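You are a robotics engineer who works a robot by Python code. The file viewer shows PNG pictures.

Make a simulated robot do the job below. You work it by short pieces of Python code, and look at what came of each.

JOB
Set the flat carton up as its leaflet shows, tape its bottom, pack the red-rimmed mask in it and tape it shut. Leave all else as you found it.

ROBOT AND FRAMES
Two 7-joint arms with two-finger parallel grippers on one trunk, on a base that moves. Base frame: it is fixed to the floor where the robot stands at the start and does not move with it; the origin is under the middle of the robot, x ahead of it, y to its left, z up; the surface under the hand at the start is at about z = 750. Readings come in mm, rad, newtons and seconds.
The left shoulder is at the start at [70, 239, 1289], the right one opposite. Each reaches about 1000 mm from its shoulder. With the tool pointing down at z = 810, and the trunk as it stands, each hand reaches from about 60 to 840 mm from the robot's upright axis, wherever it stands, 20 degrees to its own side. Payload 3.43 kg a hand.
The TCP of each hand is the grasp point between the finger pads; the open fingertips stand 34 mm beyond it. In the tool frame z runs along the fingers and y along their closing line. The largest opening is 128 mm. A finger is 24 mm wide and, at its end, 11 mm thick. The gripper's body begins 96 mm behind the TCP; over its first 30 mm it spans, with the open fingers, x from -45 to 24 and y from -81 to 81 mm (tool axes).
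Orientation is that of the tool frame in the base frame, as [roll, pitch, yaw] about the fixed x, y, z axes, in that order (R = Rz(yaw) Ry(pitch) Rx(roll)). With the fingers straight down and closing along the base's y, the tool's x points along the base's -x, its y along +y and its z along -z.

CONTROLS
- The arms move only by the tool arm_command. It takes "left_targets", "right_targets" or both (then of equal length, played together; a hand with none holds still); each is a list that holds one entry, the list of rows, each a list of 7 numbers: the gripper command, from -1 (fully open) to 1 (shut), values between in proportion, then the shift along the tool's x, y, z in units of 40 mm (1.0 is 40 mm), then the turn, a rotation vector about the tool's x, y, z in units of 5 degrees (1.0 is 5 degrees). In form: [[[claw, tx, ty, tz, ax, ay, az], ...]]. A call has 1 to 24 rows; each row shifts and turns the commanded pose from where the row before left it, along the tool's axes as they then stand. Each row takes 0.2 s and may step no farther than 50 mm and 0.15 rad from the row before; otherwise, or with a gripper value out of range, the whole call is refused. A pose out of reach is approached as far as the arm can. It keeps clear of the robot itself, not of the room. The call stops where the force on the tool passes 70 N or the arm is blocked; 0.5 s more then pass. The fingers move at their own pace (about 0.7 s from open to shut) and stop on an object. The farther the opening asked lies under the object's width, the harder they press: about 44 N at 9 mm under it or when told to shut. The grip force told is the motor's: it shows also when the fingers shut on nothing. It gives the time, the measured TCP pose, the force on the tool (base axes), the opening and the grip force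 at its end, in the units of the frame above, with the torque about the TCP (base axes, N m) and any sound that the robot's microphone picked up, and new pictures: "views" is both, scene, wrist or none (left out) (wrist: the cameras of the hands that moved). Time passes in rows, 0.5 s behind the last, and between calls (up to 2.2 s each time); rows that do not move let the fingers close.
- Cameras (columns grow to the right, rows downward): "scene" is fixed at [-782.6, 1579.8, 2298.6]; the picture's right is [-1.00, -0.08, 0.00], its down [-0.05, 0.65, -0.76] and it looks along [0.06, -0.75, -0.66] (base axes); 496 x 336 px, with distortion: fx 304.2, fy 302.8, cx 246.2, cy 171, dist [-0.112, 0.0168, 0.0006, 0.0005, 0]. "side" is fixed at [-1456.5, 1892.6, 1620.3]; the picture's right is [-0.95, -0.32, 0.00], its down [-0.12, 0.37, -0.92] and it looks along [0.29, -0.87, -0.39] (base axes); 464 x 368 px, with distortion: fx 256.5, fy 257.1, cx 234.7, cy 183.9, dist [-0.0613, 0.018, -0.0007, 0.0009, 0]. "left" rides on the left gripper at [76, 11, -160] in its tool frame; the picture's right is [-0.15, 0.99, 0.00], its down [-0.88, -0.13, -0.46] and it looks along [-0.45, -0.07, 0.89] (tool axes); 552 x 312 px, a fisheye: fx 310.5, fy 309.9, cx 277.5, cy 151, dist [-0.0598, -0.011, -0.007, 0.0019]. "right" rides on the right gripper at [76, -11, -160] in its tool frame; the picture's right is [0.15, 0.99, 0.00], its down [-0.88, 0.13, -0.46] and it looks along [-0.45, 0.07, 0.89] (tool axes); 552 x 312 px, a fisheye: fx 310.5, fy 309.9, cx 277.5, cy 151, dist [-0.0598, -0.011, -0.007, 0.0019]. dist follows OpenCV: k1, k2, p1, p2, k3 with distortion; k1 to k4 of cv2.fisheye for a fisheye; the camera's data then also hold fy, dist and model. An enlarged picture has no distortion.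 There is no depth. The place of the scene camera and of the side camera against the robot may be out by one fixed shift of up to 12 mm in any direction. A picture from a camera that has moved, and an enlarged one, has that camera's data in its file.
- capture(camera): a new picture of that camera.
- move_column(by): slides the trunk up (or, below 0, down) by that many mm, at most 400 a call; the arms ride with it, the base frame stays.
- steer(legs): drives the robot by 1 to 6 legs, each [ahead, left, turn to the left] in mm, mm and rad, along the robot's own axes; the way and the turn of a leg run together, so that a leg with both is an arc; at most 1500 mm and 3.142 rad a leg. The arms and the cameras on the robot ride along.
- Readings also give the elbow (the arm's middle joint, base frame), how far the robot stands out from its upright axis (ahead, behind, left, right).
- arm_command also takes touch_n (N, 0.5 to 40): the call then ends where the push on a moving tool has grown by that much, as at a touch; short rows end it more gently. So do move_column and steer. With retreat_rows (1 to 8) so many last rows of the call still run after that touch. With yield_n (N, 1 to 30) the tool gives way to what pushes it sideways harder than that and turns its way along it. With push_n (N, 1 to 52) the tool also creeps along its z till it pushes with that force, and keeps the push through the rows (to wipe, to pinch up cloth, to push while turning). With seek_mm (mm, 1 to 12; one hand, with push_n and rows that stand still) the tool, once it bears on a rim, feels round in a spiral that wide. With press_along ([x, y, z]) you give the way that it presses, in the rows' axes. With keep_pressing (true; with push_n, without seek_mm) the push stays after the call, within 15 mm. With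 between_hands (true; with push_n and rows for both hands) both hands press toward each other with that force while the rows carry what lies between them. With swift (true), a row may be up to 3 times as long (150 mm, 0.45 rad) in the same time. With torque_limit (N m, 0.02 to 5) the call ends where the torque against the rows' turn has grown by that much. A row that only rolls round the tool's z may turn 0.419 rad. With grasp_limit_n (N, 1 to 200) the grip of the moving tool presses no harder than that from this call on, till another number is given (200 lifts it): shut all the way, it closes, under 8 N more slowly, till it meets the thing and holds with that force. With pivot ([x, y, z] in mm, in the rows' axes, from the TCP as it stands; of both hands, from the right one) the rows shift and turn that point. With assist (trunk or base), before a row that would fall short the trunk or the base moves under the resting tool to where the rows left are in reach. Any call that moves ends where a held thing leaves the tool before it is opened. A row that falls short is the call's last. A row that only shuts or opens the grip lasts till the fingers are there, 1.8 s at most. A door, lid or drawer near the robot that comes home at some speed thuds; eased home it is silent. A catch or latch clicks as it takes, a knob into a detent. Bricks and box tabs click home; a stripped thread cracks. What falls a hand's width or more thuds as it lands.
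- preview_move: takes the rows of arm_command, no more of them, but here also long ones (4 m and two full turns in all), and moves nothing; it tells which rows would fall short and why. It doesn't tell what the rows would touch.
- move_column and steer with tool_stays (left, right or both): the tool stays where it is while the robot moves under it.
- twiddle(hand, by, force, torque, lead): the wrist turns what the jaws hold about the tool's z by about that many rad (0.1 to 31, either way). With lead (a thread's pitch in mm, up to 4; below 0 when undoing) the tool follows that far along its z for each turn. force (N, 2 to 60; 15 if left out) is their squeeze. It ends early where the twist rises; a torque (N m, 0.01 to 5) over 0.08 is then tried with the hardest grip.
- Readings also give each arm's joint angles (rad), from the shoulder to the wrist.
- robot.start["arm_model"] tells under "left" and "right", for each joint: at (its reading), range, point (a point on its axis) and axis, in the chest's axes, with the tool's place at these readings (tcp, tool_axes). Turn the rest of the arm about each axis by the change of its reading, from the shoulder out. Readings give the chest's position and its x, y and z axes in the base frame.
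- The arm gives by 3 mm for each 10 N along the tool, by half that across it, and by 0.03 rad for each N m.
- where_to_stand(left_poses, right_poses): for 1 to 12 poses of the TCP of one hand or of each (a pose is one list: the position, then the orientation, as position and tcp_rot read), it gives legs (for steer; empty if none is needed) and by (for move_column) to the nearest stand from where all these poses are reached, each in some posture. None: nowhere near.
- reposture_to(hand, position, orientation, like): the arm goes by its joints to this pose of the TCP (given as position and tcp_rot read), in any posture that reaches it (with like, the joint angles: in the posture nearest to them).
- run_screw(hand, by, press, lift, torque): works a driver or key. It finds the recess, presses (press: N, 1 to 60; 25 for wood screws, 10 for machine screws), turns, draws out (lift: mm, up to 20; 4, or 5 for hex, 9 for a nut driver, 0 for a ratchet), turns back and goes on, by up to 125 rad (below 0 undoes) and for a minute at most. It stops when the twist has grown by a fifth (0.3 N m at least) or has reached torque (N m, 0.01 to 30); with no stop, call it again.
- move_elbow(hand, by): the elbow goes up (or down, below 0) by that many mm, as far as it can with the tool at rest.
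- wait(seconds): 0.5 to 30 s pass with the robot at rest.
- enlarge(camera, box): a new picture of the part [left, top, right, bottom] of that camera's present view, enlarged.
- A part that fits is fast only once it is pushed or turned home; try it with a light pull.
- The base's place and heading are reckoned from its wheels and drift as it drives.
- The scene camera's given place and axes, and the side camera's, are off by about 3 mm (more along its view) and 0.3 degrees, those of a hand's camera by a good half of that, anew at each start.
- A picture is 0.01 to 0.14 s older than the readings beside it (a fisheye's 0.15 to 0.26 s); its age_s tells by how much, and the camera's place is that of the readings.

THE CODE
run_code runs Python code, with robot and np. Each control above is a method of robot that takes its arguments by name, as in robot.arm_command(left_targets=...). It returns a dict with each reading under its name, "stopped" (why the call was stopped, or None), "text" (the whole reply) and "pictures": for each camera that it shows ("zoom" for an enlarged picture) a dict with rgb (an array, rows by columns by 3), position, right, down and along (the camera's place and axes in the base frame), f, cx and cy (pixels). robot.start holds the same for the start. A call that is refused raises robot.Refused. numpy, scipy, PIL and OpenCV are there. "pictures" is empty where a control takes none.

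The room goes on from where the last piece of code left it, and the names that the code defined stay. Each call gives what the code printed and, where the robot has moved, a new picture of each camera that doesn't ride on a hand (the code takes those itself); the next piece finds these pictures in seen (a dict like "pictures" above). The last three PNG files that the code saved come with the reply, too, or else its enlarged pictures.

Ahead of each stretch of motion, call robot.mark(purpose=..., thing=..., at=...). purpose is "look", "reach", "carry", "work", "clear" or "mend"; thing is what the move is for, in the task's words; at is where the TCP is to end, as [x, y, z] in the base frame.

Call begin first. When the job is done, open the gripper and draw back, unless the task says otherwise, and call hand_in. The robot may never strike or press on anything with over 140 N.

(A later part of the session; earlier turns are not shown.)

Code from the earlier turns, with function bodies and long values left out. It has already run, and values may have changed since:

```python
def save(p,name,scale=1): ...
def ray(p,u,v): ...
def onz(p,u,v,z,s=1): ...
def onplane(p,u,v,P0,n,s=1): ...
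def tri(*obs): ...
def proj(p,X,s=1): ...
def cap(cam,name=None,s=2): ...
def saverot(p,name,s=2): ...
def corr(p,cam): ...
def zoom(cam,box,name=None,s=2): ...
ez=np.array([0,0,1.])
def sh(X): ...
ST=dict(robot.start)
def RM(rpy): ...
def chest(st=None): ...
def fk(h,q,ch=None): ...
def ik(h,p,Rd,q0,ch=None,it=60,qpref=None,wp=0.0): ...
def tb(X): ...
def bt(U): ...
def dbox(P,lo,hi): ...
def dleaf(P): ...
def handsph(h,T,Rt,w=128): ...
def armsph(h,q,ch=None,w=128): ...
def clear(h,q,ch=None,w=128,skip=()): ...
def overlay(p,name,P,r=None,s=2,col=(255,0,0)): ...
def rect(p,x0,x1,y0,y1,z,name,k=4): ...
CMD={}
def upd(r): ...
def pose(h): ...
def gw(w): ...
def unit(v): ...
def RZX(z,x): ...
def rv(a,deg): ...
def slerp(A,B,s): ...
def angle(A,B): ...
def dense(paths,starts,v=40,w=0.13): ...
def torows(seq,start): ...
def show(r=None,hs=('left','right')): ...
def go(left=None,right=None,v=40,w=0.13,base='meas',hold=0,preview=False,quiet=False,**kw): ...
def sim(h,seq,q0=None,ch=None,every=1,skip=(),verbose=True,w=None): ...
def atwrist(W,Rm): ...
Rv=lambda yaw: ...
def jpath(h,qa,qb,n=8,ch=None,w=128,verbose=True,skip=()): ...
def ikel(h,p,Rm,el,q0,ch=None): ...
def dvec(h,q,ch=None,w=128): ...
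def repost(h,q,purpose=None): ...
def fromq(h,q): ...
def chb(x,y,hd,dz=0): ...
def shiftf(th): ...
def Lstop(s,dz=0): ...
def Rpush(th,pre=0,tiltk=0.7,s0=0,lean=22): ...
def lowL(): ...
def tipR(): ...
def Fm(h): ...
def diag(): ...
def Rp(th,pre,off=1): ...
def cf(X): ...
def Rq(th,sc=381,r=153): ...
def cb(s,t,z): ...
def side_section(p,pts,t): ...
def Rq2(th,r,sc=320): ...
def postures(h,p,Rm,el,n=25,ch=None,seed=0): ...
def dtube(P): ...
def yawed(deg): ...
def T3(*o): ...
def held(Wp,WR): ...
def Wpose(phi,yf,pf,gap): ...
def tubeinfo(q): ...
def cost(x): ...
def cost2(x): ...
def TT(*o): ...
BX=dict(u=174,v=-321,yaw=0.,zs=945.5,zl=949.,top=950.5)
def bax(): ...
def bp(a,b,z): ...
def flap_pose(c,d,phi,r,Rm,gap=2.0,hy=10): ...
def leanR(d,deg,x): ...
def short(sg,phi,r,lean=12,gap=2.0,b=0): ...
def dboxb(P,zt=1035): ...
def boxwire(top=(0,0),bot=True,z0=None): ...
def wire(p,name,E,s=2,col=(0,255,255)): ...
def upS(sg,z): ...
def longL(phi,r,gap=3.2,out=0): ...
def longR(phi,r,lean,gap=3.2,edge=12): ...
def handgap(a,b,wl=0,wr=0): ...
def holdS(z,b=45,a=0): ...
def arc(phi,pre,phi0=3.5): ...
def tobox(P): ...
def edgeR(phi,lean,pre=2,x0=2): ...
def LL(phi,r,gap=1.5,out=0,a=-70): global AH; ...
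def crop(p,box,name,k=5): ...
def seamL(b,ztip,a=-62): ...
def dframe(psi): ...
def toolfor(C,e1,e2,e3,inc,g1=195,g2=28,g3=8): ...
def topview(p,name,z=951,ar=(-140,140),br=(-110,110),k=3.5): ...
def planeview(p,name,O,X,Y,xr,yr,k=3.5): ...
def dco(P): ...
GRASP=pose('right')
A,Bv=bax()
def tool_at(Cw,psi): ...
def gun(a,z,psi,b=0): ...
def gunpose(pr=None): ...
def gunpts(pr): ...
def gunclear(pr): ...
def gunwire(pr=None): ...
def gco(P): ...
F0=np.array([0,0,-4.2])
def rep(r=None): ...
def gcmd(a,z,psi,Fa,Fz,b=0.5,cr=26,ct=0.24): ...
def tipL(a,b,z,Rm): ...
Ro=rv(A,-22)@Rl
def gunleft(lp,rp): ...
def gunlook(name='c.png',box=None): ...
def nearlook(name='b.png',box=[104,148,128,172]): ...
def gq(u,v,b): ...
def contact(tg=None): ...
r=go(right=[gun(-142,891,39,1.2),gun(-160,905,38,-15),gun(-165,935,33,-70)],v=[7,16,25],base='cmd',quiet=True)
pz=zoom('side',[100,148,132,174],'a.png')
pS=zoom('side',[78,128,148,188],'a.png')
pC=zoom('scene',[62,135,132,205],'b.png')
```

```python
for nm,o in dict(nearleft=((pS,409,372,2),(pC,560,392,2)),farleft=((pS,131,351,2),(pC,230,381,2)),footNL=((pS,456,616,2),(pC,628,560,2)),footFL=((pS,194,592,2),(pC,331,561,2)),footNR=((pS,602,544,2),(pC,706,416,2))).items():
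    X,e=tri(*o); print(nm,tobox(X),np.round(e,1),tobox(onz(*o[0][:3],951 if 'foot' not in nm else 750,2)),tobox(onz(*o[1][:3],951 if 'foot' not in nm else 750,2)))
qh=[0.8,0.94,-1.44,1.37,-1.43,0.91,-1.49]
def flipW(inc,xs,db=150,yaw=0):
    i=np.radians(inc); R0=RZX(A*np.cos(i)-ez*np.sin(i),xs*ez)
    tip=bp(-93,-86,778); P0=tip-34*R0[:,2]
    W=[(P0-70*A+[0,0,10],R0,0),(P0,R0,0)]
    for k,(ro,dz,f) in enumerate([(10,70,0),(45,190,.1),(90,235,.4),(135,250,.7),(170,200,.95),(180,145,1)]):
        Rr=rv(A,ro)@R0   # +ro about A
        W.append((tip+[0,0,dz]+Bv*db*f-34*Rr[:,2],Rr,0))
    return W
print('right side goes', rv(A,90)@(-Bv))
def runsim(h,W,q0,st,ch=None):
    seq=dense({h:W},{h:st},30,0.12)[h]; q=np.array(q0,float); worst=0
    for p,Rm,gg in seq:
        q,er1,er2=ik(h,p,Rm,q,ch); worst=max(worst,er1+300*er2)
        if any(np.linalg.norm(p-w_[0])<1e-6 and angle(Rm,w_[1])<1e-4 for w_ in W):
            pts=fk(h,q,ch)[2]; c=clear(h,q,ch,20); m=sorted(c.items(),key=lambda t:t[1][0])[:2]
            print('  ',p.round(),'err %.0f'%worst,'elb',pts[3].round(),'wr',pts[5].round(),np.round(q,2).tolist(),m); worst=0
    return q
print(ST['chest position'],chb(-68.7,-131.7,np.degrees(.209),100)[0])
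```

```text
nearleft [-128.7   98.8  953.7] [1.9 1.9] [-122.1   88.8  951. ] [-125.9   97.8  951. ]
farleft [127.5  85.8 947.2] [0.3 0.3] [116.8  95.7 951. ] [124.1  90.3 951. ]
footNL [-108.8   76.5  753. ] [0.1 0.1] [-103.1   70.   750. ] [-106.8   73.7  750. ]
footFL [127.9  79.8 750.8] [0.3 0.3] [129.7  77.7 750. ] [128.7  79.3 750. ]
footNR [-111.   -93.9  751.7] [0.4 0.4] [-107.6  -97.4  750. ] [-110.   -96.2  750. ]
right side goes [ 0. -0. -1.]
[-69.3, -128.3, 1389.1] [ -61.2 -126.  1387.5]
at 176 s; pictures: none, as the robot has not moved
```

```python
def flipW(inc,xs,db=150):
    i=np.radians(inc); R0=RZX(A*np.cos(i)-ez*np.sin(i),xs*ez)
    tip=bp(-88,-94,778); P0=tip-34*R0[:,2]
    W=[(P0-70*A+[0,-60,90],R0,0),(P0,R0,0)]
    for k,(ro,dz,f) in enumerate([(10,70,0),(45,190,.1),(90,235,.4),(135,250,.7),(170,200,.95),(180,145,1)]):
        Rr=rv(A,-ro)@R0
        W.append((tip+[0,0,dz]+Bv*db*f-34*Rr[:,2],Rr,0))
    return W
for back in (0,200):
  ch=chb(-76.5-back*0.978,-134-back*0.207,12,100)
  for inc in (0,20):
    for xs in (1,-1):
        print('back',back,'inc',inc,'xs',xs)
        q0,_,_=ik('right',GRASP[0]+[0,0,120],GRASP[1],qh,ch)
        runsim('right',flipW(inc,xs),q0,(GRASP[0]+[0,0,120],GRASP[1]),ch)
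```

```text
]
back 0 inc 20 xs 1
   [ 264. -100.  880.] err 68 elb [-255. -244. 1098.] wr [  31. -152.  943.] [-0.83, -0.38, -0.22, 1.96, -2.37, -0.14, -1.27] [('table', (98, 36)), ('leaf', (394, 53))]
   [334. -35. 790.] err 2 elb [-135. -227. 1017.] wr [113. -49. 870.] [-0.46, -0.35, -0.34, 1.52, -2.0, -0.48, -1.45] [('table', (19, 36)), ('leaf', (298, 53))]
   [334. -33. 859.] err 0 elb [-157. -217. 1032.] wr [111. -33. 939.] [-0.52, -0.38, -0.43, 1.72, -1.76, -0.55, -1.95] [('table', (86, 36)), ('leaf', (315, 53))]
   [332. -12. 976.] err 0 elb [-135. -205. 1025.] wr [ 107.   31. 1033.] [-0.44, -0.38, -0.7, 1.83, -1.76, -0.97, -2.7] [('table', (186, 54)), ('post', (356, 83))]
   [ 329.   36. 1013.] err 84 elb [-128. -205. 1022.] wr [ 89.  47. 960.] [-0.42, -0.38, -0.66, 1.59, -2.25, -1.04, -2.98] [('table', (152, 56)), ('post', (349, 83))]
   [ 327.   78. 1020.] err 216 elb [-153. -217. 1030.] wr [ 76. -24. 872.] [-0.51, -0.38, -0.39, 1.48, -2.84, -0.91, -2.98] [('table', (114, 56)), ('leaf', (364, 37))]
   [325. 109. 967.] err 389 elb [ -96. -209. 1007.] wr [104. -30. 801.] [-0.35, -0.38, -0.27, 1.2, -2.84, -1.11, -2.98] [('table', (58, 56)), ('leaf', (314, 37))]
   [324. 114. 911.] err 417 elb [ -39. -198.  995.] wr [119. -25. 751.] [-0.2, -0.38, -0.22, 0.89, -2.84, -1.31, -2.98] [('table', (30, 27)), ('leaf', (292, 37))]
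back 0 inc 20 xs -1
   [ 264. -100.  880.] err 242 elb [ 324. -110. 1168.] wr [  25.  -44. 1023.] [1.04, -0.38, -2.55, 1.99, -2.58, 1.99, -0.0] [('table', (113, 53)), ('post', (433, 9))]
   [334. -35. 790.] err 210 elb [ 318. -165. 1114.] wr [111. -11. 896.] [0.91, -0.25, -2.55, 1.53, -2.84, 1.97, -0.4] [('table', (23, 37)), ('leaf', (312, 36))]
   [334. -33. 859.] err 83 elb [ 343. -146. 1157.] wr [108. -15. 953.] [1.04, -0.28, -2.55, 1.72, -2.79, 1.99, -0.54] [('table', (68, 53)), ('leaf', (329, 36))]
   [332. -12. 976.] err 149 elb [ 372. -100. 1269.] wr [ 160.   11. 1030.] [1.33, -0.38, -2.55, 1.84, -2.16, 1.99, -0.82] [('table', (152, 53)), ('leaf', (315, 52))]
   [ 329.   36. 1013.] err 300 elb [ 369. -101. 1259.] wr [ 211.   53. 1003.] [1.31, -0.38, -2.55, 1.61, -1.99, 1.99, -1.55] [('table', (136, 80)), ('leaf', (288, 52))]
   [ 327.   78. 1020.] err 392 elb [ 343. -106. 1199.] wr [202.  72. 948.] [1.14, -0.38, -2.55, 1.4, -2.26, 1.99, -2.46] [('table', (79, 78)), ('leaf', (259, 36))]
   [325. 109. 967.] err 403 elb [ 277. -120. 1110.] wr [186.  82. 855.] [0.85, -0.38, -2.55, 1.02, -2.79, 1.99, -2.98] [('table', (10, 78)), ('leaf', (244, 52))]
   [324. 114. 911.] err 522 elb [ 154. -146. 1026.] wr [152.  36. 741.] [0.46, -0.38, -2.55, 0.44, -2.84, 1.99, -2.98] [('table', (-12, 58)), ('leaf', (275, 36))]
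back 200 inc 0 xs 1
   [ 262. -100.  868.] err 2 elb [-257. -247.  997.] wr [  27. -116.  867.] [-0.27, -0.38, -0.14, 1.46, -2.73, -0.44, -0.79] [('table', (106, 36)), ('leaf', (384, 52))]
   [332. -35. 778.] err 0 elb [ -98. -217.  999.] wr [ 96. -50. 778.] [0.14, -0.37, -0.12, 0.7, -2.72, -0.83, -0.66] [('table', (13, 28)), ('leaf', (299, 52))]
   [332. -35. 848.] err 1 elb [-156. -224.  992.] wr [ 96. -51. 848.] [-0.0, -0.38, -0.19, 1.12, -2.54, -0.6, -1.09] [('table', (75, 54)), ('leaf', (312, 52))]
   [331. -20. 968.] err 1 elb [-184. -225.  993.] wr [ 95. -35. 968.] [-0.07, -0.38, -0.36, 1.52, -1.92, -0.5, -2.39] [('table', (153, 54)), ('leaf', (365, 36))]
   [ 328.   24. 1013.] err 204 elb [-203. -235.  991.] wr [ 110. -117.  944.] [-0.12, -0.38, -0.13, 1.6, -2.36, -0.23, -2.98] [('table', (135, 56)), ('leaf', (338, 37))]
   [ 325.   69. 1028.] err 297 elb [-202. -239.  989.] wr [ 124. -163.  939.] [-0.12, -0.38, -0.01, 1.64, -2.84, -0.11, -2.98] [('table', (137, 56)), ('leaf', (328, 37))]
   [323. 107. 978.] err 475 elb [-178. -236.  988.] wr [ 133. -157.  884.] [-0.07, -0.38, 0.06, 1.42, -2.84, -0.33, -2.98] [('table', (88, 56)), ('leaf', (296, 37))]
   [322. 114. 923.] err 534 elb [-146. -231.  990.] wr [ 135. -135.  827.] [0.02, -0.38, 0.1, 1.15, -2.84, -0.59, -2.98] [('table', (51, 56)), ('leaf', (280, 37))]
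back 200 inc 0 xs -1
   [ 262. -100.  868.] err 135 elb [ 167. -210. 1165.] wr [ 12. -43. 915.] [1.07, -0.22, -2.55, 1.49, -2.84, 1.99, -0.35] [('table', (98, 37)), ('leaf', (403, 53))]
   [332. -35. 778.] err 174 elb [  78. -193. 1084.] wr [ 80.   1. 807.] [0.79, -0.31, -2.55, 0.73, -2.84, 1.61, -0.47] [('table', (-7, 35)), ('leaf', (325, 52))]
   [332. -35. 848.] err 146 elb [ 147. -193. 1152.] wr [ 83.   2. 883.] [1.02, -0.27, -2.55, 1.13, -2.84, 1.79, -0.63] [('table', (73, 53)), ('leaf', (331, 53))]
   [331. -20. 968.] err 98 elb [ 200. -184. 1254.] wr [ 87. -10. 987.] [1.3, -0.26, -2.55, 1.52, -2.84, 1.95, -1.27] [('table', (179, 80)), ('leaf', (375, 53))]
   [ 328.   24. 1013.] err 41 elb [ 196. -162. 1285.] wr [  91.   13. 1016.] [1.38, -0.32, -2.55, 1.53, -2.84, 1.94, -2.12] [('table', (196, 78)), ('post', (348, 52))]
   [ 325.   69. 1028.] err 3 elb [ 182. -140. 1289.] wr [  90.   55. 1028.] [1.38, -0.38, -2.51, 1.44, -2.83, 1.9, -2.98] [('table', (207, 78)), ('post', (297, 36))]
   [323. 107. 978.] err 306 elb [ 166. -144. 1241.] wr [150.  74. 982.] [1.26, -0.38, -2.55, 1.1, -2.65, 1.8, -2.98] [('table', (145, 78)), ('post', (289, 54))]
   [322. 114. 923.] err 397 elb [ 117. -154. 1152.] wr [149.  65. 897.] [0.99, -0.38, -2.55, 0.76, -2.81, 1.73, -2.98] [('table', (66, 78)), ('leaf', (292, 52))]
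back 200 inc 20 xs 1
   [ 264. -100.  880.] err 256 elb [-266. -258.  996.] wr [  65. -266.  929.] [-0.29, -0.38, 0.18, 1.83, -2.84, 0.21, -0.96] [('table', (90, 36)), ('leaf', (374, 37))]
   [334. -35. 790.] err 307 elb [-154. -226.  991.] wr [119. -78. 857.] [-0.0, -0.38, -0.11, 1.18, -1.86, -0.39, -1.61] [('table', (6, 36)), ('leaf', (289, 53))]
   [334. -33. 859.] err 0 elb [-164. -222.  993.] wr [112. -33. 939.] [-0.02, -0.38, -0.31, 1.39, -1.44, -0.61, -2.14] [('table', (86, 36)), ('leaf', (315, 53))]
   [332. -12. 976.] err 0 elb [-130. -208. 1000.] wr [ 107.   31. 1033.] [0.08, -0.38, -0.55, 1.49, -1.44, -1.04, -2.77] [('table', (186, 54)), ('post', (356, 83))]
   [ 329.   36. 1013.] err 96 elb [ -93. -199. 1009.] wr [117.  65. 981.] [0.18, -0.38, -0.6, 1.21, -1.81, -1.18, -2.98] [('table', (160, 54)), ('post', (318, 83))]
   [ 327.   78. 1020.] err 278 elb [-137. -224.  992.] wr [150. -94. 869.] [0.04, -0.38, -0.04, 1.2, -2.84, -0.8, -2.98] [('table', (78, 83)), ('leaf', (319, 37))]
   [325. 109. 967.] err 392 elb [ -72. -211. 1006.] wr [154. -55. 809.] [0.21, -0.38, -0.03, 0.75, -2.84, -1.1, -2.98] [('table', (29, 83)), ('leaf', (286, 37))]
   [324. 114. 911.] err 381 elb [  35. -187. 1059.] wr [156. -33. 784.] [0.52, -0.38, -0.07, 0.08, -2.84, -1.45, -2.98] [('table', (21, 83)), ('leaf', (280, 37))]
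back 200 inc 20 xs -1
   [ 264. -100.  880.] err 37 elb [ 215. -243. 1221.] wr [ 40. -92. 975.] [1.23, -0.12, -2.55, 1.75, -2.84, 1.86, -0.42] [('table', (114, 53)), ('leaf', (393, 52))]
   [334. -35. 790.] err 50 elb [ 167. -216. 1160.] wr [110. -27. 885.] [1.06, -0.21, -2.55, 1.18, -2.84, 1.5, -0.52] [('table', (15, 37)), ('leaf', (309, 36))]
   [334. -33. 859.] err 33 elb [ 198. -216. 1210.] wr [112. -33. 939.] [1.2, -0.19, -2.55, 1.39, -2.84, 1.63, -0.73] [('table', (86, 53)), ('leaf', (315, 36))]
   [332. -12. 976.] err 0 elb [ 196. -155. 1302.] wr [ 108.   31. 1033.] [1.42, -0.34, -2.53, 1.49, -2.48, 1.8, -1.28] [('table', (196, 80)), ('post', (350, 78))]
   [ 329.   36. 1013.] err 28 elb [ 168. -141. 1249.] wr [ 117.   93. 1010.] [1.27, -0.38, -2.44, 1.2, -2.66, 1.99, -2.24] [('table', (179, 78)), ('post', (332, 54))]
   [ 327.   78. 1020.] err 115 elb [ 150. -147. 1204.] wr [153.  74. 949.] [1.15, -0.38, -2.55, 0.96, -2.84, 1.99, -2.98] [('table', (142, 78)), ('post', (297, 54))]
   [325. 109. 967.] err 505 elb [  24. -174. 1062.] wr [134.   6. 798.] [0.66, -0.38, -2.55, 0.26, -2.84, 1.94, -2.98] [('table', (59, 74)), ('leaf', (343, 36))]
   [324. 114. 911.] err 566 elb [  15. -189. 1048.] wr [119. -21. 773.] [0.61, -0.35, -2.55, 0.26, -2.84, 1.99, -2.98] [('table', (69, 66)), ('leaf', (364, 36))]
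at 176 s; pictures: none, as the robot has not moved
```

```python
pL=cap('left'); topview(pL,'a.png',br=(-110,110))
```

```text
at 176 s; pictures: a.png
```

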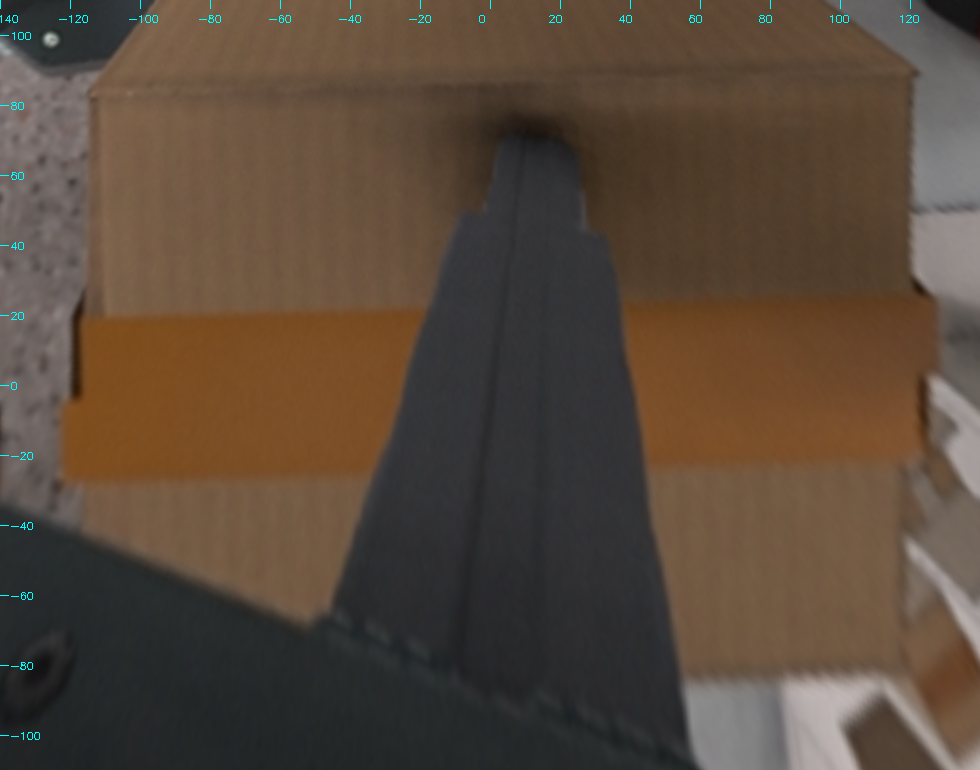

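```python
o=bp(3,-0.5,0); U=tb(o); BX['u'],BX['v']=U[0],U[1]; BX['yaw']+=1.6; A,Bv=bax(); print(BX)
pr_,Rr=pose('right'); pg,Rg=GRASP
WD=[(pr_+[40,-110,25],slerp(Rr,Rg,.18),1),(np.array([400,-270,1075.]),slerp(Rr,Rg,.5),1),(pg+[-25,10,150],slerp(Rr,Rg,.85),1),(pg+[0,0,40],Rg,1),(pg+[0,0,1],Rg,1)]
seq=dense({'right':WD},{'right':pose('right')},40,0.12)['right']
print([tuple(gunclear(s_[:2]).values()) for s_ in seq])
q=runsim('right',WD,ST['right_joint angles'],pose('right'))
def latheR(rho,cz,pre=0,ca=0,cb=0,t0=18,t1=25):
    A,Bv=bax(); c=np.cos(np.radians(rho)); tau=(t0 if c>0 else t1)*c
    Rm=rv(Bv,rho)@rv(A,-tau)@RZX(Bv,ez)
    # rounded finger end: flat +-8, radius 4
    t=np.radians(abs(tau)); sg=np.sign(tau)
    Cc=rv(Bv,rho)@np.zeros(3)
    tip=bp(ca,cb-88.5+pre,cz)-Bv*(8*np.sin(t)+4*(1-np.cos(t)))
    return (tip-34*Rm[:,2],Rm)
print('z of tool at rho0',latheR(0,875)[1][:,2],' top goes',rv(Bv,90)@ez,A)
def latheL(cz,pre=0,ca=0,cb=0,tau=58):
    A,Bv=bax(); Rm=rv(A,-(90-tau))@leanR(A,15,Bv)
    K=[Rm@np.array([sx*8,sy*7,30]) for sx in(-1,1) for sy in(-1,1)]; k=min(K,key=lambda x:x@Bv+1e-3*x[2])
    return (bp(ca,cb+88.5+4-pre,cz)-k,Rm)
WRr=[(pg+[0,0,0]-60*Rg[:,2],Rg,0),(np.array([480,-230,930.]),slerp(Rg,latheR(0,875)[1],.55),0),latheR(0,875,-25)+(0,),latheR(0,875)+(0,),latheR(0,950)+(0,)]+[latheR(ro,950)+(0,) for ro in (30,60,90,120,150,180)]+[latheR(180,825)+(0,)]
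q=runsim('right',WRr,q,GRASP)
WLl=[(pose('left')[0]+[0,15,15],Ro,1),latheL(965,-22)+(1,),latheL(875,-15)+(1,),latheL(875)+(1,),latheL(950)+(1,),latheL(825)+(1,)]
q=runsim('left',WLl,ST['left_joint angles'],pose('left'))
```

```text
{'u': np.float64(167.80284261288327), 'v': np.float64(-283.97580737563464), 'yaw': -3.2499999999999996, 'zs': 943, 'zl': 949.5, 'top': 950.5}
[(178, 398, 25), (183, 390, 59), (191, 389, 112), (182, 369, 140), (173, 350, 166), (167, 331, 185), (162, 314, 203), (158, 294, 221), (155, 273, 230), (141, 250, 218), (129, 229, 211), (119, 207, 213), (110, 186, 223), (103, 166, 242), (81, 145, 246), (60, 124, 251), (39, 103, 257), (0, 96, 257)]
   [ 249. -141. 1139.] err 0 elb [ 169. -677. 1140.] wr [ 306. -368. 1116.] [0.13, 0.99, -0.79, 2.3, -0.65, 0.6, -2.24] [('table', (317, 55)), ('leaf', (470, 78))]
   [ 400. -270. 1075.] err 0 elb [ 213. -719. 1248.] wr [ 441. -485. 1164.] [0.44, 1.23, -0.86, 1.99, -0.78, 0.85, -1.88] [('table', (298, 36)), ('leaf', (352, 78))]
   [ 485. -366.  941.] err 0 elb [ 257. -691. 1237.] wr [ 518. -506. 1128.] [0.66, 1.14, -1.07, 1.68, -1.29, 1.05, -1.53] [('table', (158, 36)), ('leaf', (244, 78))]
   [ 510. -376.  831.] err 0 elb [ 290. -640. 1190.] wr [ 543. -470. 1045.] [0.69, 0.96, -1.18, 1.45, -1.55, 1.06, -1.42] [('table', (47, 52)), ('leaf', (172, 78))]
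   [ 510. -376.  792.] err 0 elb [ 291. -624. 1170.] wr [ 543. -470. 1006.] [0.66, 0.91, -1.19, 1.35, -1.54, 1.02, -1.49] [('table', (8, 52)), ('leaf', (152, 78))]
z of tool at rho0 [-0.1  0.9 -0.3]  top goes [ 1.   0.1 -0. ] [1.  0.1 0. ]
   [ 518. -400.  845.] err 0 elb [ 287. -650. 1201.] wr [ 551. -493. 1059.] [0.7, 1.0, -1.17, 1.43, -1.51, 1.09, -1.47] [('table', (62, 52)), ('leaf', (175, 78))]
   [ 480. -230.  930.] err 0 elb [ 280. -636. 1173.] wr [ 513. -410. 1079.] [0.61, 0.94, -1.04, 1.67, -1.25, 0.91, -1.33] [('table', (152, 36)), ('leaf', (216, 78))]
   [464. -82. 886.] err 0 elb [ 258. -533. 1065.] wr [ 485. -306.  958.] [0.43, 0.61, -0.93, 1.45, -1.04, 0.78, -1.61] [('table', (115, 36)), ('leaf', (176, 78))]
   [462. -57. 886.] err 0 elb [ 264. -517. 1061.] wr [ 482. -281.  958.] [0.45, 0.57, -0.95, 1.45, -1.06, 0.74, -1.58] [('table', (115, 36)), ('leaf', (175, 78))]
   [462. -57. 961.] err 0 elb [ 285. -548. 1094.] wr [ 482. -281. 1033.] [0.53, 0.67, -1.0, 1.65, -1.13, 0.67, -1.35] [('table', (190, 52)), ('leaf', (213, 78))]
   [466. -57. 958.] err 0 elb [ 302. -527. 1095.] wr [ 519. -280. 1013.] [0.59, 0.62, -1.03, 1.49, -0.9, 0.86, -1.07] [('table', (162, 78)), ('leaf', (194, 80))]
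   [466. -57. 953.] err 0 elb [ 295. -513. 1082.] wr [ 519. -286.  971.] [0.56, 0.58, -1.03, 1.37, -0.67, 0.94, -0.79] [('table', (125, 78)), ('leaf', (187, 80))]
   [462. -56. 950.] err 0 elb [ 275. -527. 1074.] wr [ 483. -291.  950.] [0.5, 0.61, -1.05, 1.42, -0.49, 0.79, -0.44] [('table', (119, 78)), ('leaf', (190, 83))]
   [456. -58. 954.] err 0 elb [ 273. -565. 1097.] wr [ 432. -291.  979.] [0.52, 0.71, -1.19, 1.66, -0.36, 0.39, 0.01] [('table', (140, 80)), ('leaf', (220, 83))]
   [456. -58. 961.] err 0 elb [ 343. -574. 1178.] wr [ 432. -280. 1036.] [0.87, 0.79, -1.61, 1.8, -0.18, 0.11, 0.52] [('table', (181, 83)), ('leaf', (249, 83))]
   [462. -57. 964.] err 0 elb [ 408. -536. 1259.] wr [ 481. -270. 1064.] [1.22, 0.71, -2.0, 1.72, 0.07, 0.26, 0.95] [('table', (189, 83)), ('leaf', (231, 56))]
   [462. -57. 839.] err 0 elb [ 379. -498. 1167.] wr [ 481. -270.  939.] [0.96, 0.59, -1.89, 1.38, 0.05, 0.42, 0.81] [('table', (64, 83)), ('leaf', (167, 56))]
   [448. 154. 999.] err 0 elb [ 144.  472. 1250.] wr [ 382.  236. 1210.] [1.07, 0.87, -1.41, 1.96, 1.2, -1.02, -0.6] [('post', (69, 83)), ('board', (69, 83))]
   [437. 203. 987.] err 0 elb [  89.  499. 1253.] wr [ 365.  317. 1180.] [0.99, 1.0, -1.36, 1.87, 1.45, -0.82, -0.86] [('post', (24, 83)), ('post2', (24, 83))]
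   [438. 196. 897.] err 0 elb [  97.  477. 1210.] wr [ 366.  311. 1090.] [0.87, 0.91, -1.41, 1.72, 1.41, -0.7, -0.95] [('post', (27, 83)), ('post2', (27, 83))]
   [439. 181. 897.] err 0 elb [ 104.  472. 1206.] wr [ 367.  296. 1090.] [0.87, 0.89, -1.41, 1.74, 1.36, -0.7, -0.89] [('post', (36, 83)), ('post2', (36, 83))]
   [439. 181. 972.] err 0 elb [ 101.  489. 1240.] wr [ 367.  296. 1165.] [0.97, 0.95, -1.38, 1.87, 1.38, -0.81, -0.8] [('post', (36, 83)), ('post2', (36, 83))]
   [439. 181. 897.] err 0 elb [ 104.  472. 1206.] wr [ 367.  296. 1090.] [0.87, 0.89, -1.41, 1.74, 1.36, -0.7, -0.89] [('post', (36, 83)), ('post2', (36, 83))]
   [439. 181. 847.] err 0 elb [ 107.  457. 1182.] wr [ 367.  296. 1040.] [0.82, 0.84, -1.43, 1.63, 1.38, -0.64, -0.98] [('post', (36, 83)), ('post2', (36, 83))]
at 176 s; pictures: none, as the robot has not moved
```

```python
def latheL(cz,pre=0,ca=0,cb=0,tau=63,lean=22):
    A,Bv=bax(); Rm=rv(A,-(90-tau))@leanR(A,lean,Bv)
    K=[Rm@np.array([sx*8,sy*7,30]) for sx in(-1,1) for sy in(-1,1)]; k=min(K,key=lambda x:x@Bv+1e-3*x[2])
    return (bp(ca,cb+88.5+4-pre,cz)-k,Rm)
Rn=latheL(875)[1]
WLl=[(pose('left')[0]+[0,4,14],slerp(Ro,Rn,.2),1),latheL(968,-8)+(1,),latheL(945,-16)+(1,),latheL(885,-13)+(1,),latheL(875,-12)+(1,)]
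q=runsim('left',WLl,ST['left_joint angles'],pose('left'))
for w_ in WLl:
    P,rr=handsph('left',w_[0],w_[1],0); Bq=np.array([tobox(x) for x in P]); print(round((dbox(Bq,np.array([-123,-89,750]),np.array([123,89,951]))-rr).min(),1),end=' ')
```

```text
[448. 142. 998.] err 0 elb [ 144.  470. 1244.] wr [ 376.  227. 1206.] [1.05, 0.86, -1.4, 1.98, 1.15, -1.0, -0.55] [('post', (80, 83)), ('board', (80, 83))]
   [435. 186. 991.] err 0 elb [  88.  497. 1247.] wr [ 338.  277. 1186.] [0.97, 0.99, -1.37, 2.01, 1.1, -0.83, -0.56] [('post', (58, 83)), ('post2', (58, 83))]
   [434. 194. 968.] err 0 elb [  84.  496. 1240.] wr [ 337.  285. 1163.] [0.93, 0.99, -1.39, 1.97, 1.09, -0.79, -0.59] [('post', (54, 83)), ('post2', (54, 83))]
   [435. 191. 908.] err 0 elb [  87.  482. 1212.] wr [ 337.  282. 1103.] [0.86, 0.94, -1.41, 1.87, 1.03, -0.69, -0.62] [('post', (55, 83)), ('post2', (55, 83))]
   [435. 190. 898.] err 0 elb [  88.  479. 1207.] wr [ 338.  281. 1093.] [0.84, 0.93, -1.42, 1.85, 1.02, -0.68, -0.63] [('post', (56, 83)), ('post2', (56, 83))]
12.5 17.2 16.6 13.6 12.6
at 176 s; pictures: none, as the robot has not moved
```

```python
robot.mark(purpose='carry',thing='tape dispenser, back to its place',at=pg.tolist())
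WD[-1]=(pg+[0,0,2],Rg,1)
r=go(left=WLl,right=WD,v=[32,40,38,28,10],w=0.11,base='meas',hold=1)
pS=zoom('side',[78,128,158,190],'a.png'); zoom('side',[120,145,152,170],'b.png'); cap('left','c.png');
```

```text
t 183.4 stopped: None {"left joints allow a turn about the tool's z of": [3.84, -4.712], "right joints allow a turn about the tool's z of": [4.363, -1.396], 'stops so far': '1, the hardest at 75 N'}
  left [430.5 190.3 891.5] z [0.4, -0.38, -0.83] x [-0.09, 0.89, -0.45] F [0.8, -0.5, 0.2] T [-0.03, 0.0, 0.02] w 0.1 34.3 elb [89.3, 481.9, 1203.2] q [0.84, 0.94, -1.43, 1.87, 1.0, -0.69, -0.6]
  right [ 510.4 -377.3  794.5] z [-0.14, 0.39, -0.91] x [-0.3, 0.86, 0.41] F [0.3, -0.2, -4.3] T [0.27, 0.18, 0.02] w 21.8 44.1 elb [290.5, -632.3, 1171.0] q [0.64, 0.93, -1.17, 1.39, -1.57, 1.03, -1.46]
at 183 s; pictures: scene, side, a.png, b.png, c.png
```

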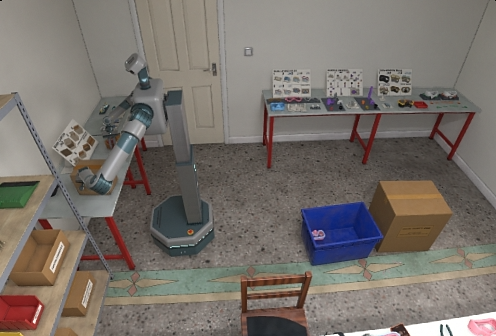

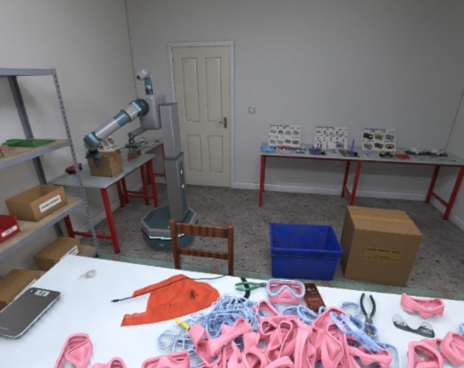

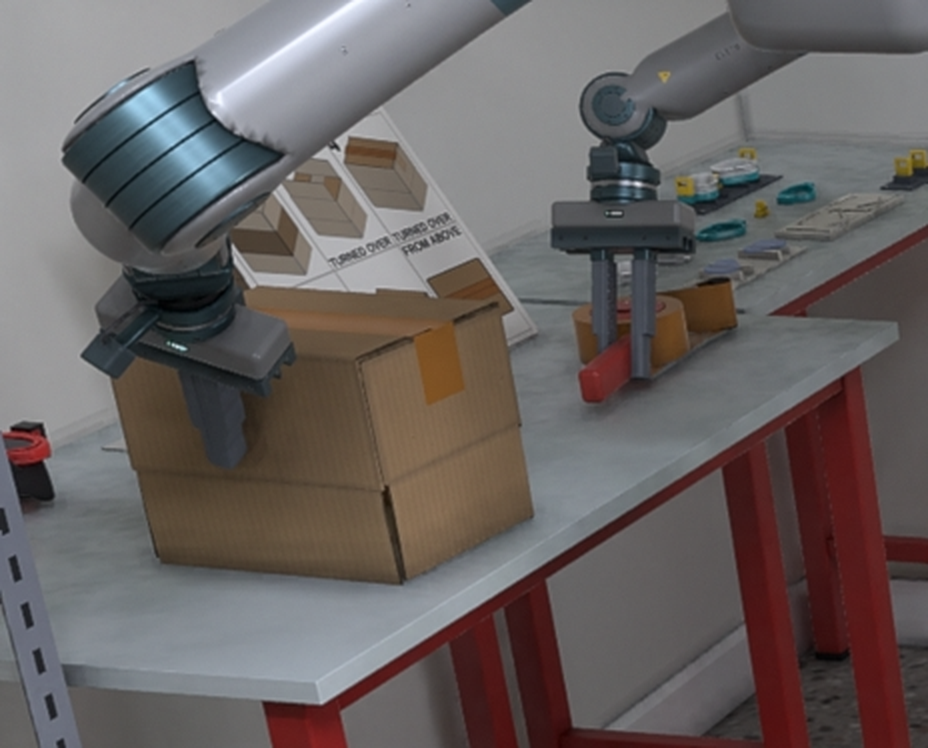

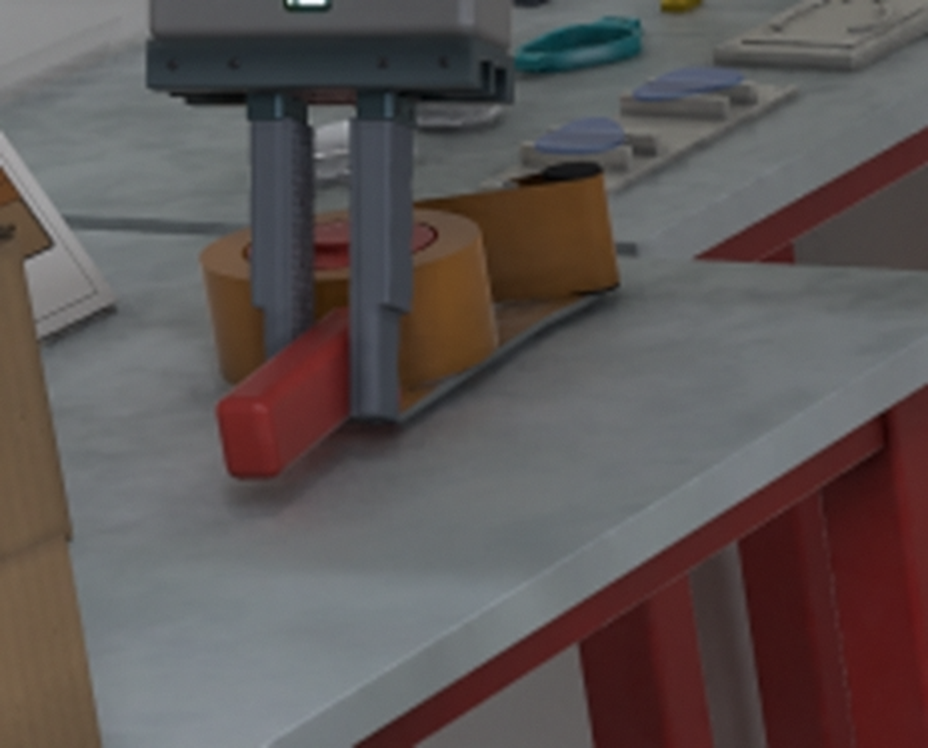

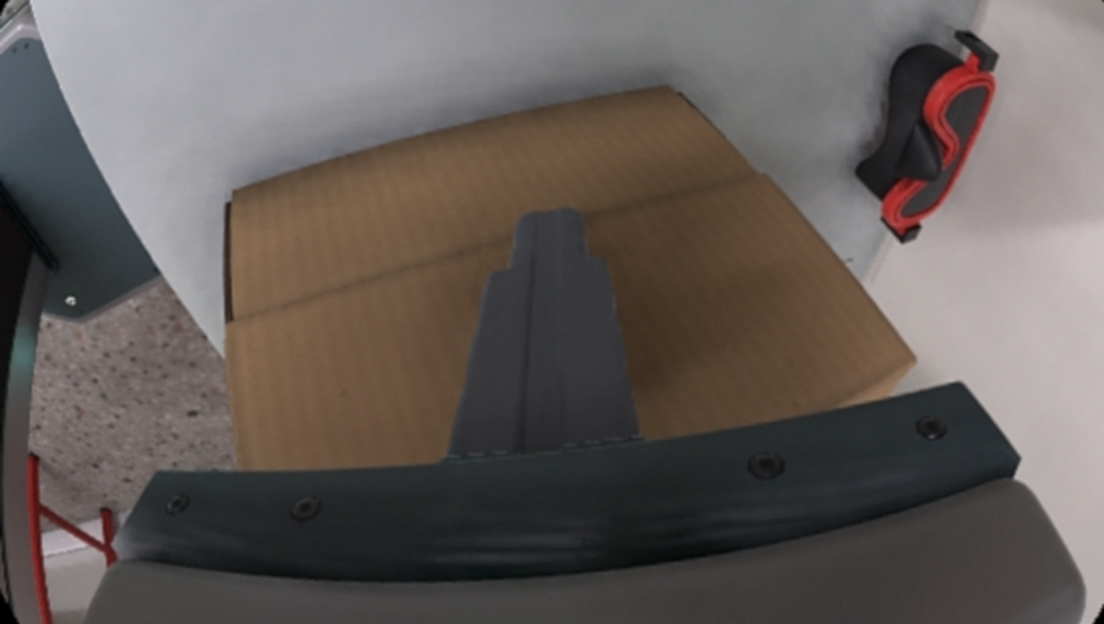

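```python
CMD['left']=pose('left'); CMD['right']=pose('right')
r=go(right=[(pg+[0,0,-0.5],Rg,1)],v=4,base='cmd',hold=1)
robot.mark(purpose='clear',thing='tape dispenser',at=(pg-70*Rg[:,2]).tolist())
r=go(right=[(None,None,gw(50))],base='cmd',quiet=True)
GO=gw(52)
robot.mark(purpose='reach',thing='carton, to turn it over',at=latheR(0,875,-12,t0=15)[0].tolist())
Rp=latheR(0,875,t0=15)[1]
WRr=[(pg-65*Rg[:,2],Rg,gw(50)),(np.array([500,-330,900.]),slerp(Rg,Rp,.3),GO),(np.array([478,-190,905.]),slerp(Rg,Rp,.8),GO),latheR(0,875,-14,t0=15)+(GO,)]
r=go(right=WRr,left=[latheL(875,-12)+(1,)],v=[25,38,40,28],base='cmd',hold=1)
pS=zoom('side',[78,128,158,190],'a.png'); pR=cap('right','b.png'); pL=cap('left','c.png');
```

```text
t 184.1 stopped: None {"right joints allow a turn about the tool's z of": [4.538, -1.396], 'stops so far': '1, the hardest at 75 N'}
  right [ 511.2 -376.1  792.8] z [-0.14, 0.39, -0.91] x [-0.3, 0.86, 0.41] F [-0.2, 1.4, -1.5] T [0.15, 0.0, 0.06] w 21.8 43.8 elb [285.3, -628.6, 1168.8] q [0.64, 0.92, -1.17, 1.38, -1.57, 1.03, -1.47]
t 188.9 stopped: None {"left joints allow a turn about the tool's z of": [3.84, -4.712], "right joints allow a turn about the tool's z of": [5.934, -1.396], 'stops so far': '1, the hardest at 75 N'}
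  left [434.2 189.9 898.3] z [0.41, -0.38, -0.83] x [-0.08, 0.89, -0.45] F [-0.2, 0.5, 0.0] T [0.04, -0.02, -0.03] w 0.1 33.6 elb [91.5, 478.6, 1207.2] q [0.85, 0.94, -1.43, 1.87, 1.0, -0.69, -0.6]
  right [462.3 -69.5 886.5] z [-0.09, 0.96, -0.26] x [-0.02, 0.26, 0.97] F [-0.2, 0.2, 0.5] T [0.0, 0.0, 0.02] w 52.4 0.0 elb [258.0, -524.7, 1061.7] q [0.43, 0.59, -0.93, 1.44, -0.96, 0.78, -1.68]
at 189 s; pictures: scene, side, a.png, b.png, c.png
```

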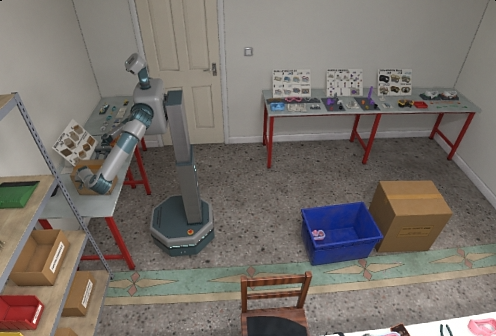

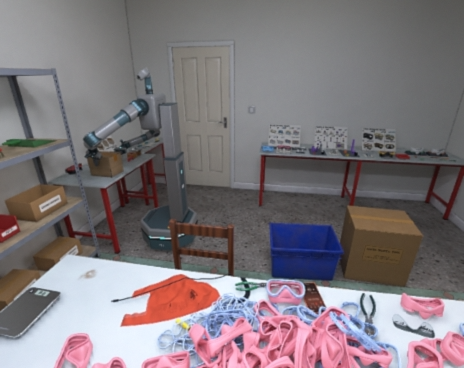

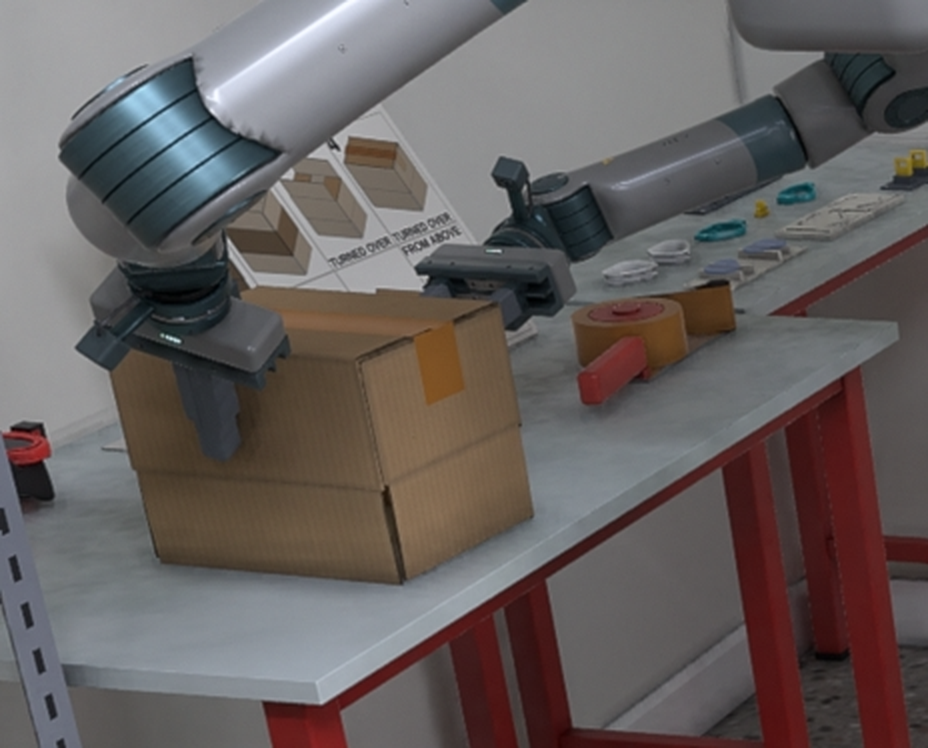

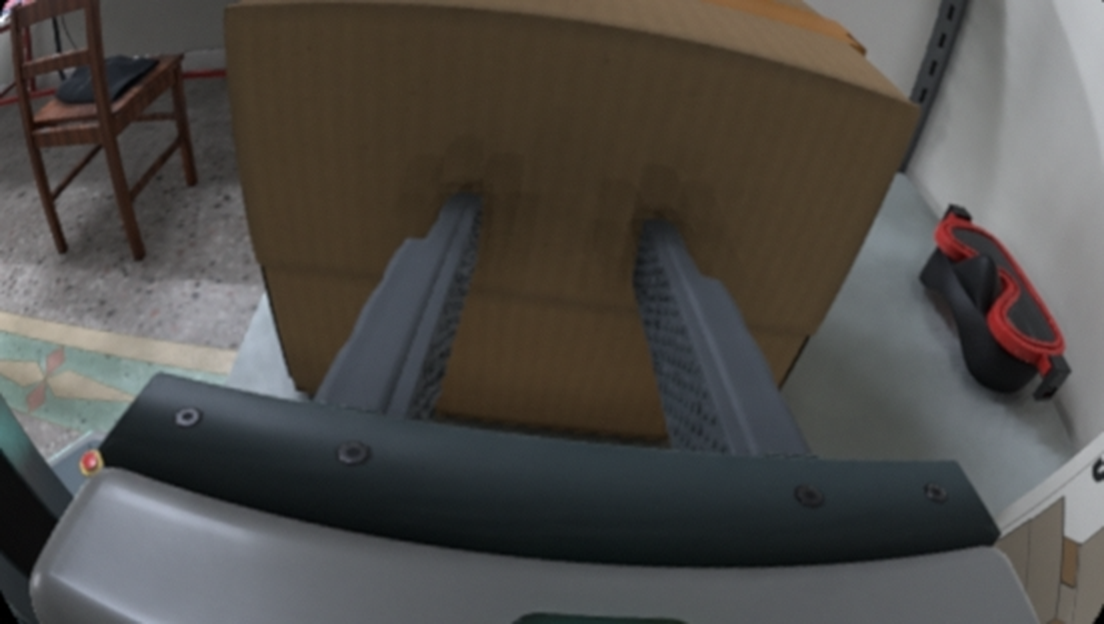

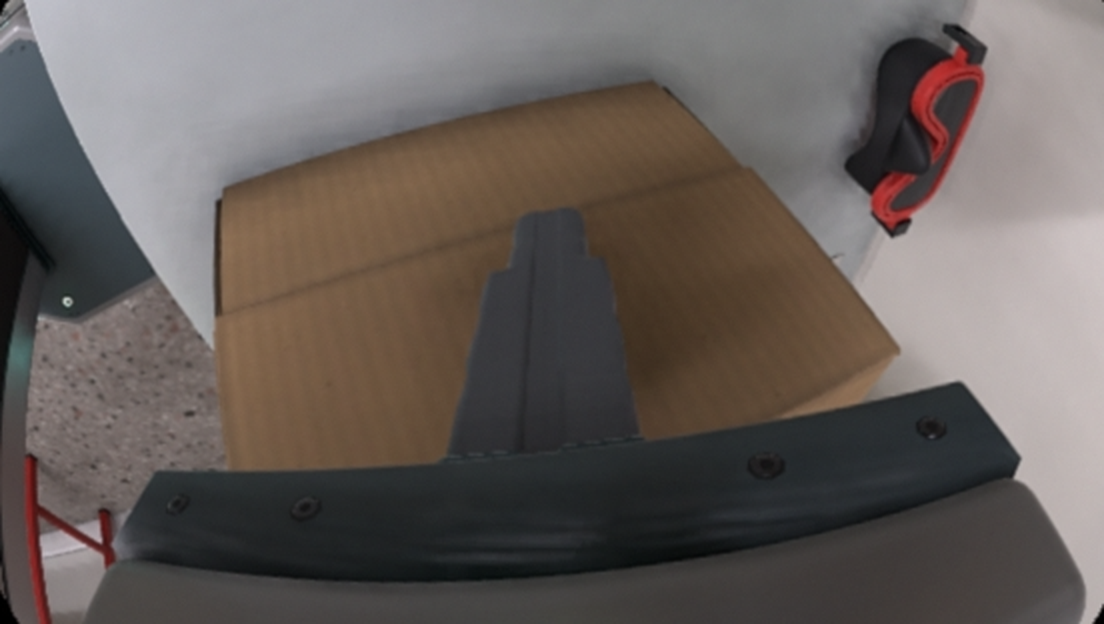

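```python
for u,v,z in((226,7,949.5),(920,108,949.5),(260,263,836),(812,333,836)): print('R',tobox(onz(pR,u,v,z,2)),tobox(onplane(pR,u,v,bp(0,-88.5,0),Bv,2)))
for u,v,z in((216,317,836),(751,168,836),(900,352,949.5)): print('L',tobox(onz(pL,u,v,z,2)),tobox(onplane(pL,u,v,bp(0,88.5,0),Bv,2)))
for h in('left','right'):
    p,Rm=pose(h); print(h,tobox(p+34*Rm[:,2]),tobox(CMD[h][0]+34*CMD[h][1][:,2]),np.degrees(angle(Rm,CMD[h][1])),Rm[:,1]@Bv)
```

```text
R [-122.7  -88.9  949.5] [-122.9  -88.5  949.4]
R [119.3 -86.3 949.5] [117.7 -88.5 950.1]
R [-122.2  -87.5  836. ] [-121.6  -88.5  836.9]
R [118.8 -85.3 836. ] [116.6 -88.5 838.8]
L [-118.7   87.5  836. ] [-118.3   88.5  837. ]
L [123.6  86.5 836. ] [121.6  88.5 837.9]
L [120.3  88.9 949.5] [120.7  88.5 949.4]
left [  7.4 110.9 870.1] [  8.  111.1 870.4] 0.359850847546027 0.16798751182905663
right [  -0.9 -102.9  877.7] [  -0.  -104.7  875. ] 0.4064495337039762 0.00543979870979917
at 189 s; pictures: none, as the robot has not moved
```

```python
CMD['left']=pose('left'); CMD['right']=pose('right')
def rep2(r=None):
    A,Bv=bax()
    for h in('left','right'):
        p,Rm=pose(h); F=np.array(ST[h+'_contact_force']); T=np.array(ST[h+'_torque'])
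        print(h,'tip',tobox(p+34*Rm[:,2]).round(1),'F',np.round([F@A,F@Bv,F[2]],1),'T',np.round([T@A,T@Bv,T[2]],2),'q',np.round(ST[h+'_joint angles'],2))
    if r: print('t',r['clock'],r['stopped'],r.get('heard'))
robot.mark(purpose='reach',thing='carton, to turn it over',at=latheR(0,875,5,t0=15)[0].tolist())
r=go(left=[latheL(875,-1,-1),latheL(875,5,-1)],right=[latheR(0,875,0,-1,t0=15),latheR(0,875,6,-1,t0=15)],v=[7,3],base='cmd',quiet=True,hold=1); rep2(r)
pR=cap('right','b.png');
```

```text
left tip [  7.8  99.9 869.2] F [-1.3 10.9  1.6] T [ 0.2 -0.   0.1] q [ 0.8  0.9 -1.4  1.9  0.9 -0.7 -0.6]
right tip [ -0.9 -90.3 873.9] F [ -0.  -11.4   1.3] T [0.1 0.  0.1] q [ 0.4  0.6 -0.9  1.4 -1.   0.8 -1.7]
t 190.0 None None
at 190 s; pictures: scene, side, b.png
```

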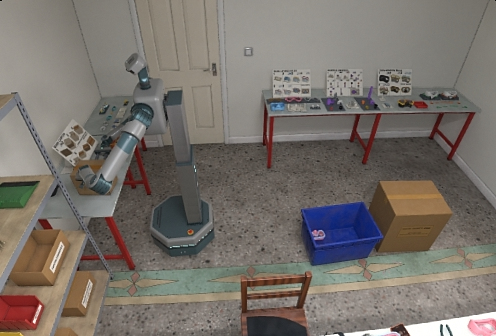

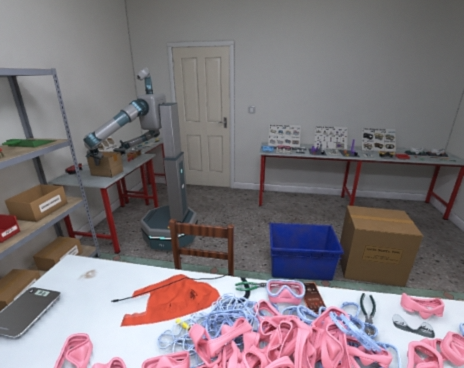

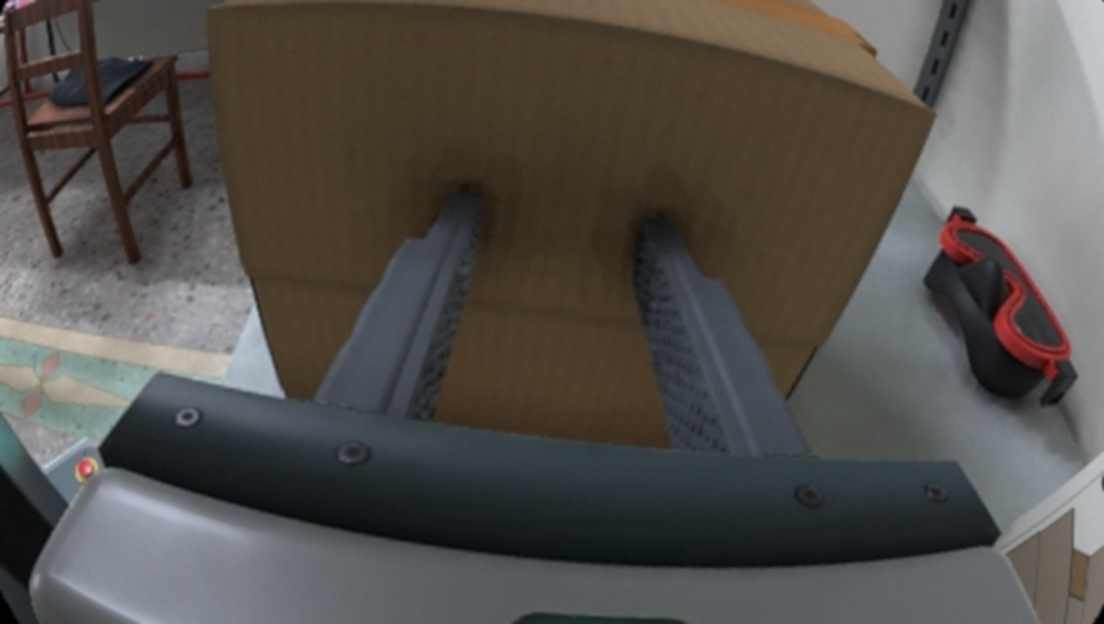

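```python
ZA=948; CB=-12
robot.mark(purpose='work',thing='carton, turned over',at=latheR(180,ZA,6,-1,CB,0,0)[0].tolist())
r=go(left=[latheL(890,5,-1),latheL(ZA,5,-1,CB)],right=[latheR(0,890,6,-1,t0=13),latheR(0,ZA,6,-1,CB,0,0)],v=[10,16],w=0.06,base='cmd',quiet=True); rep2(r)
F=np.array(ST['right_contact_force'])@Bv
if -20<F<-6:
    r=go(right=[latheR(ro,ZA,6,-1,CB,0,0) for ro in(30,60)],w=0.135,base='cmd',quiet=True); rep2(r)
pS=zoom('side',[78,118,158,180],'a.png'); pR=cap('right','b.png');
```

```text
left tip [  7.9  87.3 941.2] F [ 1.6 11.2 -1.5] T [ 0.3 -0.   0.1] q [ 0.9  0.9 -1.4  2.   1.  -0.9 -0.5]
right tip [  0.2 -99.6 946.1] F [ -0.6 -11.4  -1.9] T [-0.  -0.   0.2] q [ 0.3  0.5 -0.8  1.4 -0.8  0.9 -1.8]
t 191.7 None None
left tip [  7.8  87.7 941.5] F [ 0.5 12.7 -0.7] T [0.3 0.  0.1] q [ 0.9  0.9 -1.4  2.   1.  -0.9 -0.5]
right tip [   0.8 -100.1  944.6] F [ -1.2 -11.8  -1.1] T [0.  0.  0.1] q [ 0.4  0.6 -1.   1.4 -0.6  0.8 -0.9]
t 193.7 None None
at 194 s; pictures: scene, side, a.png, b.png
```

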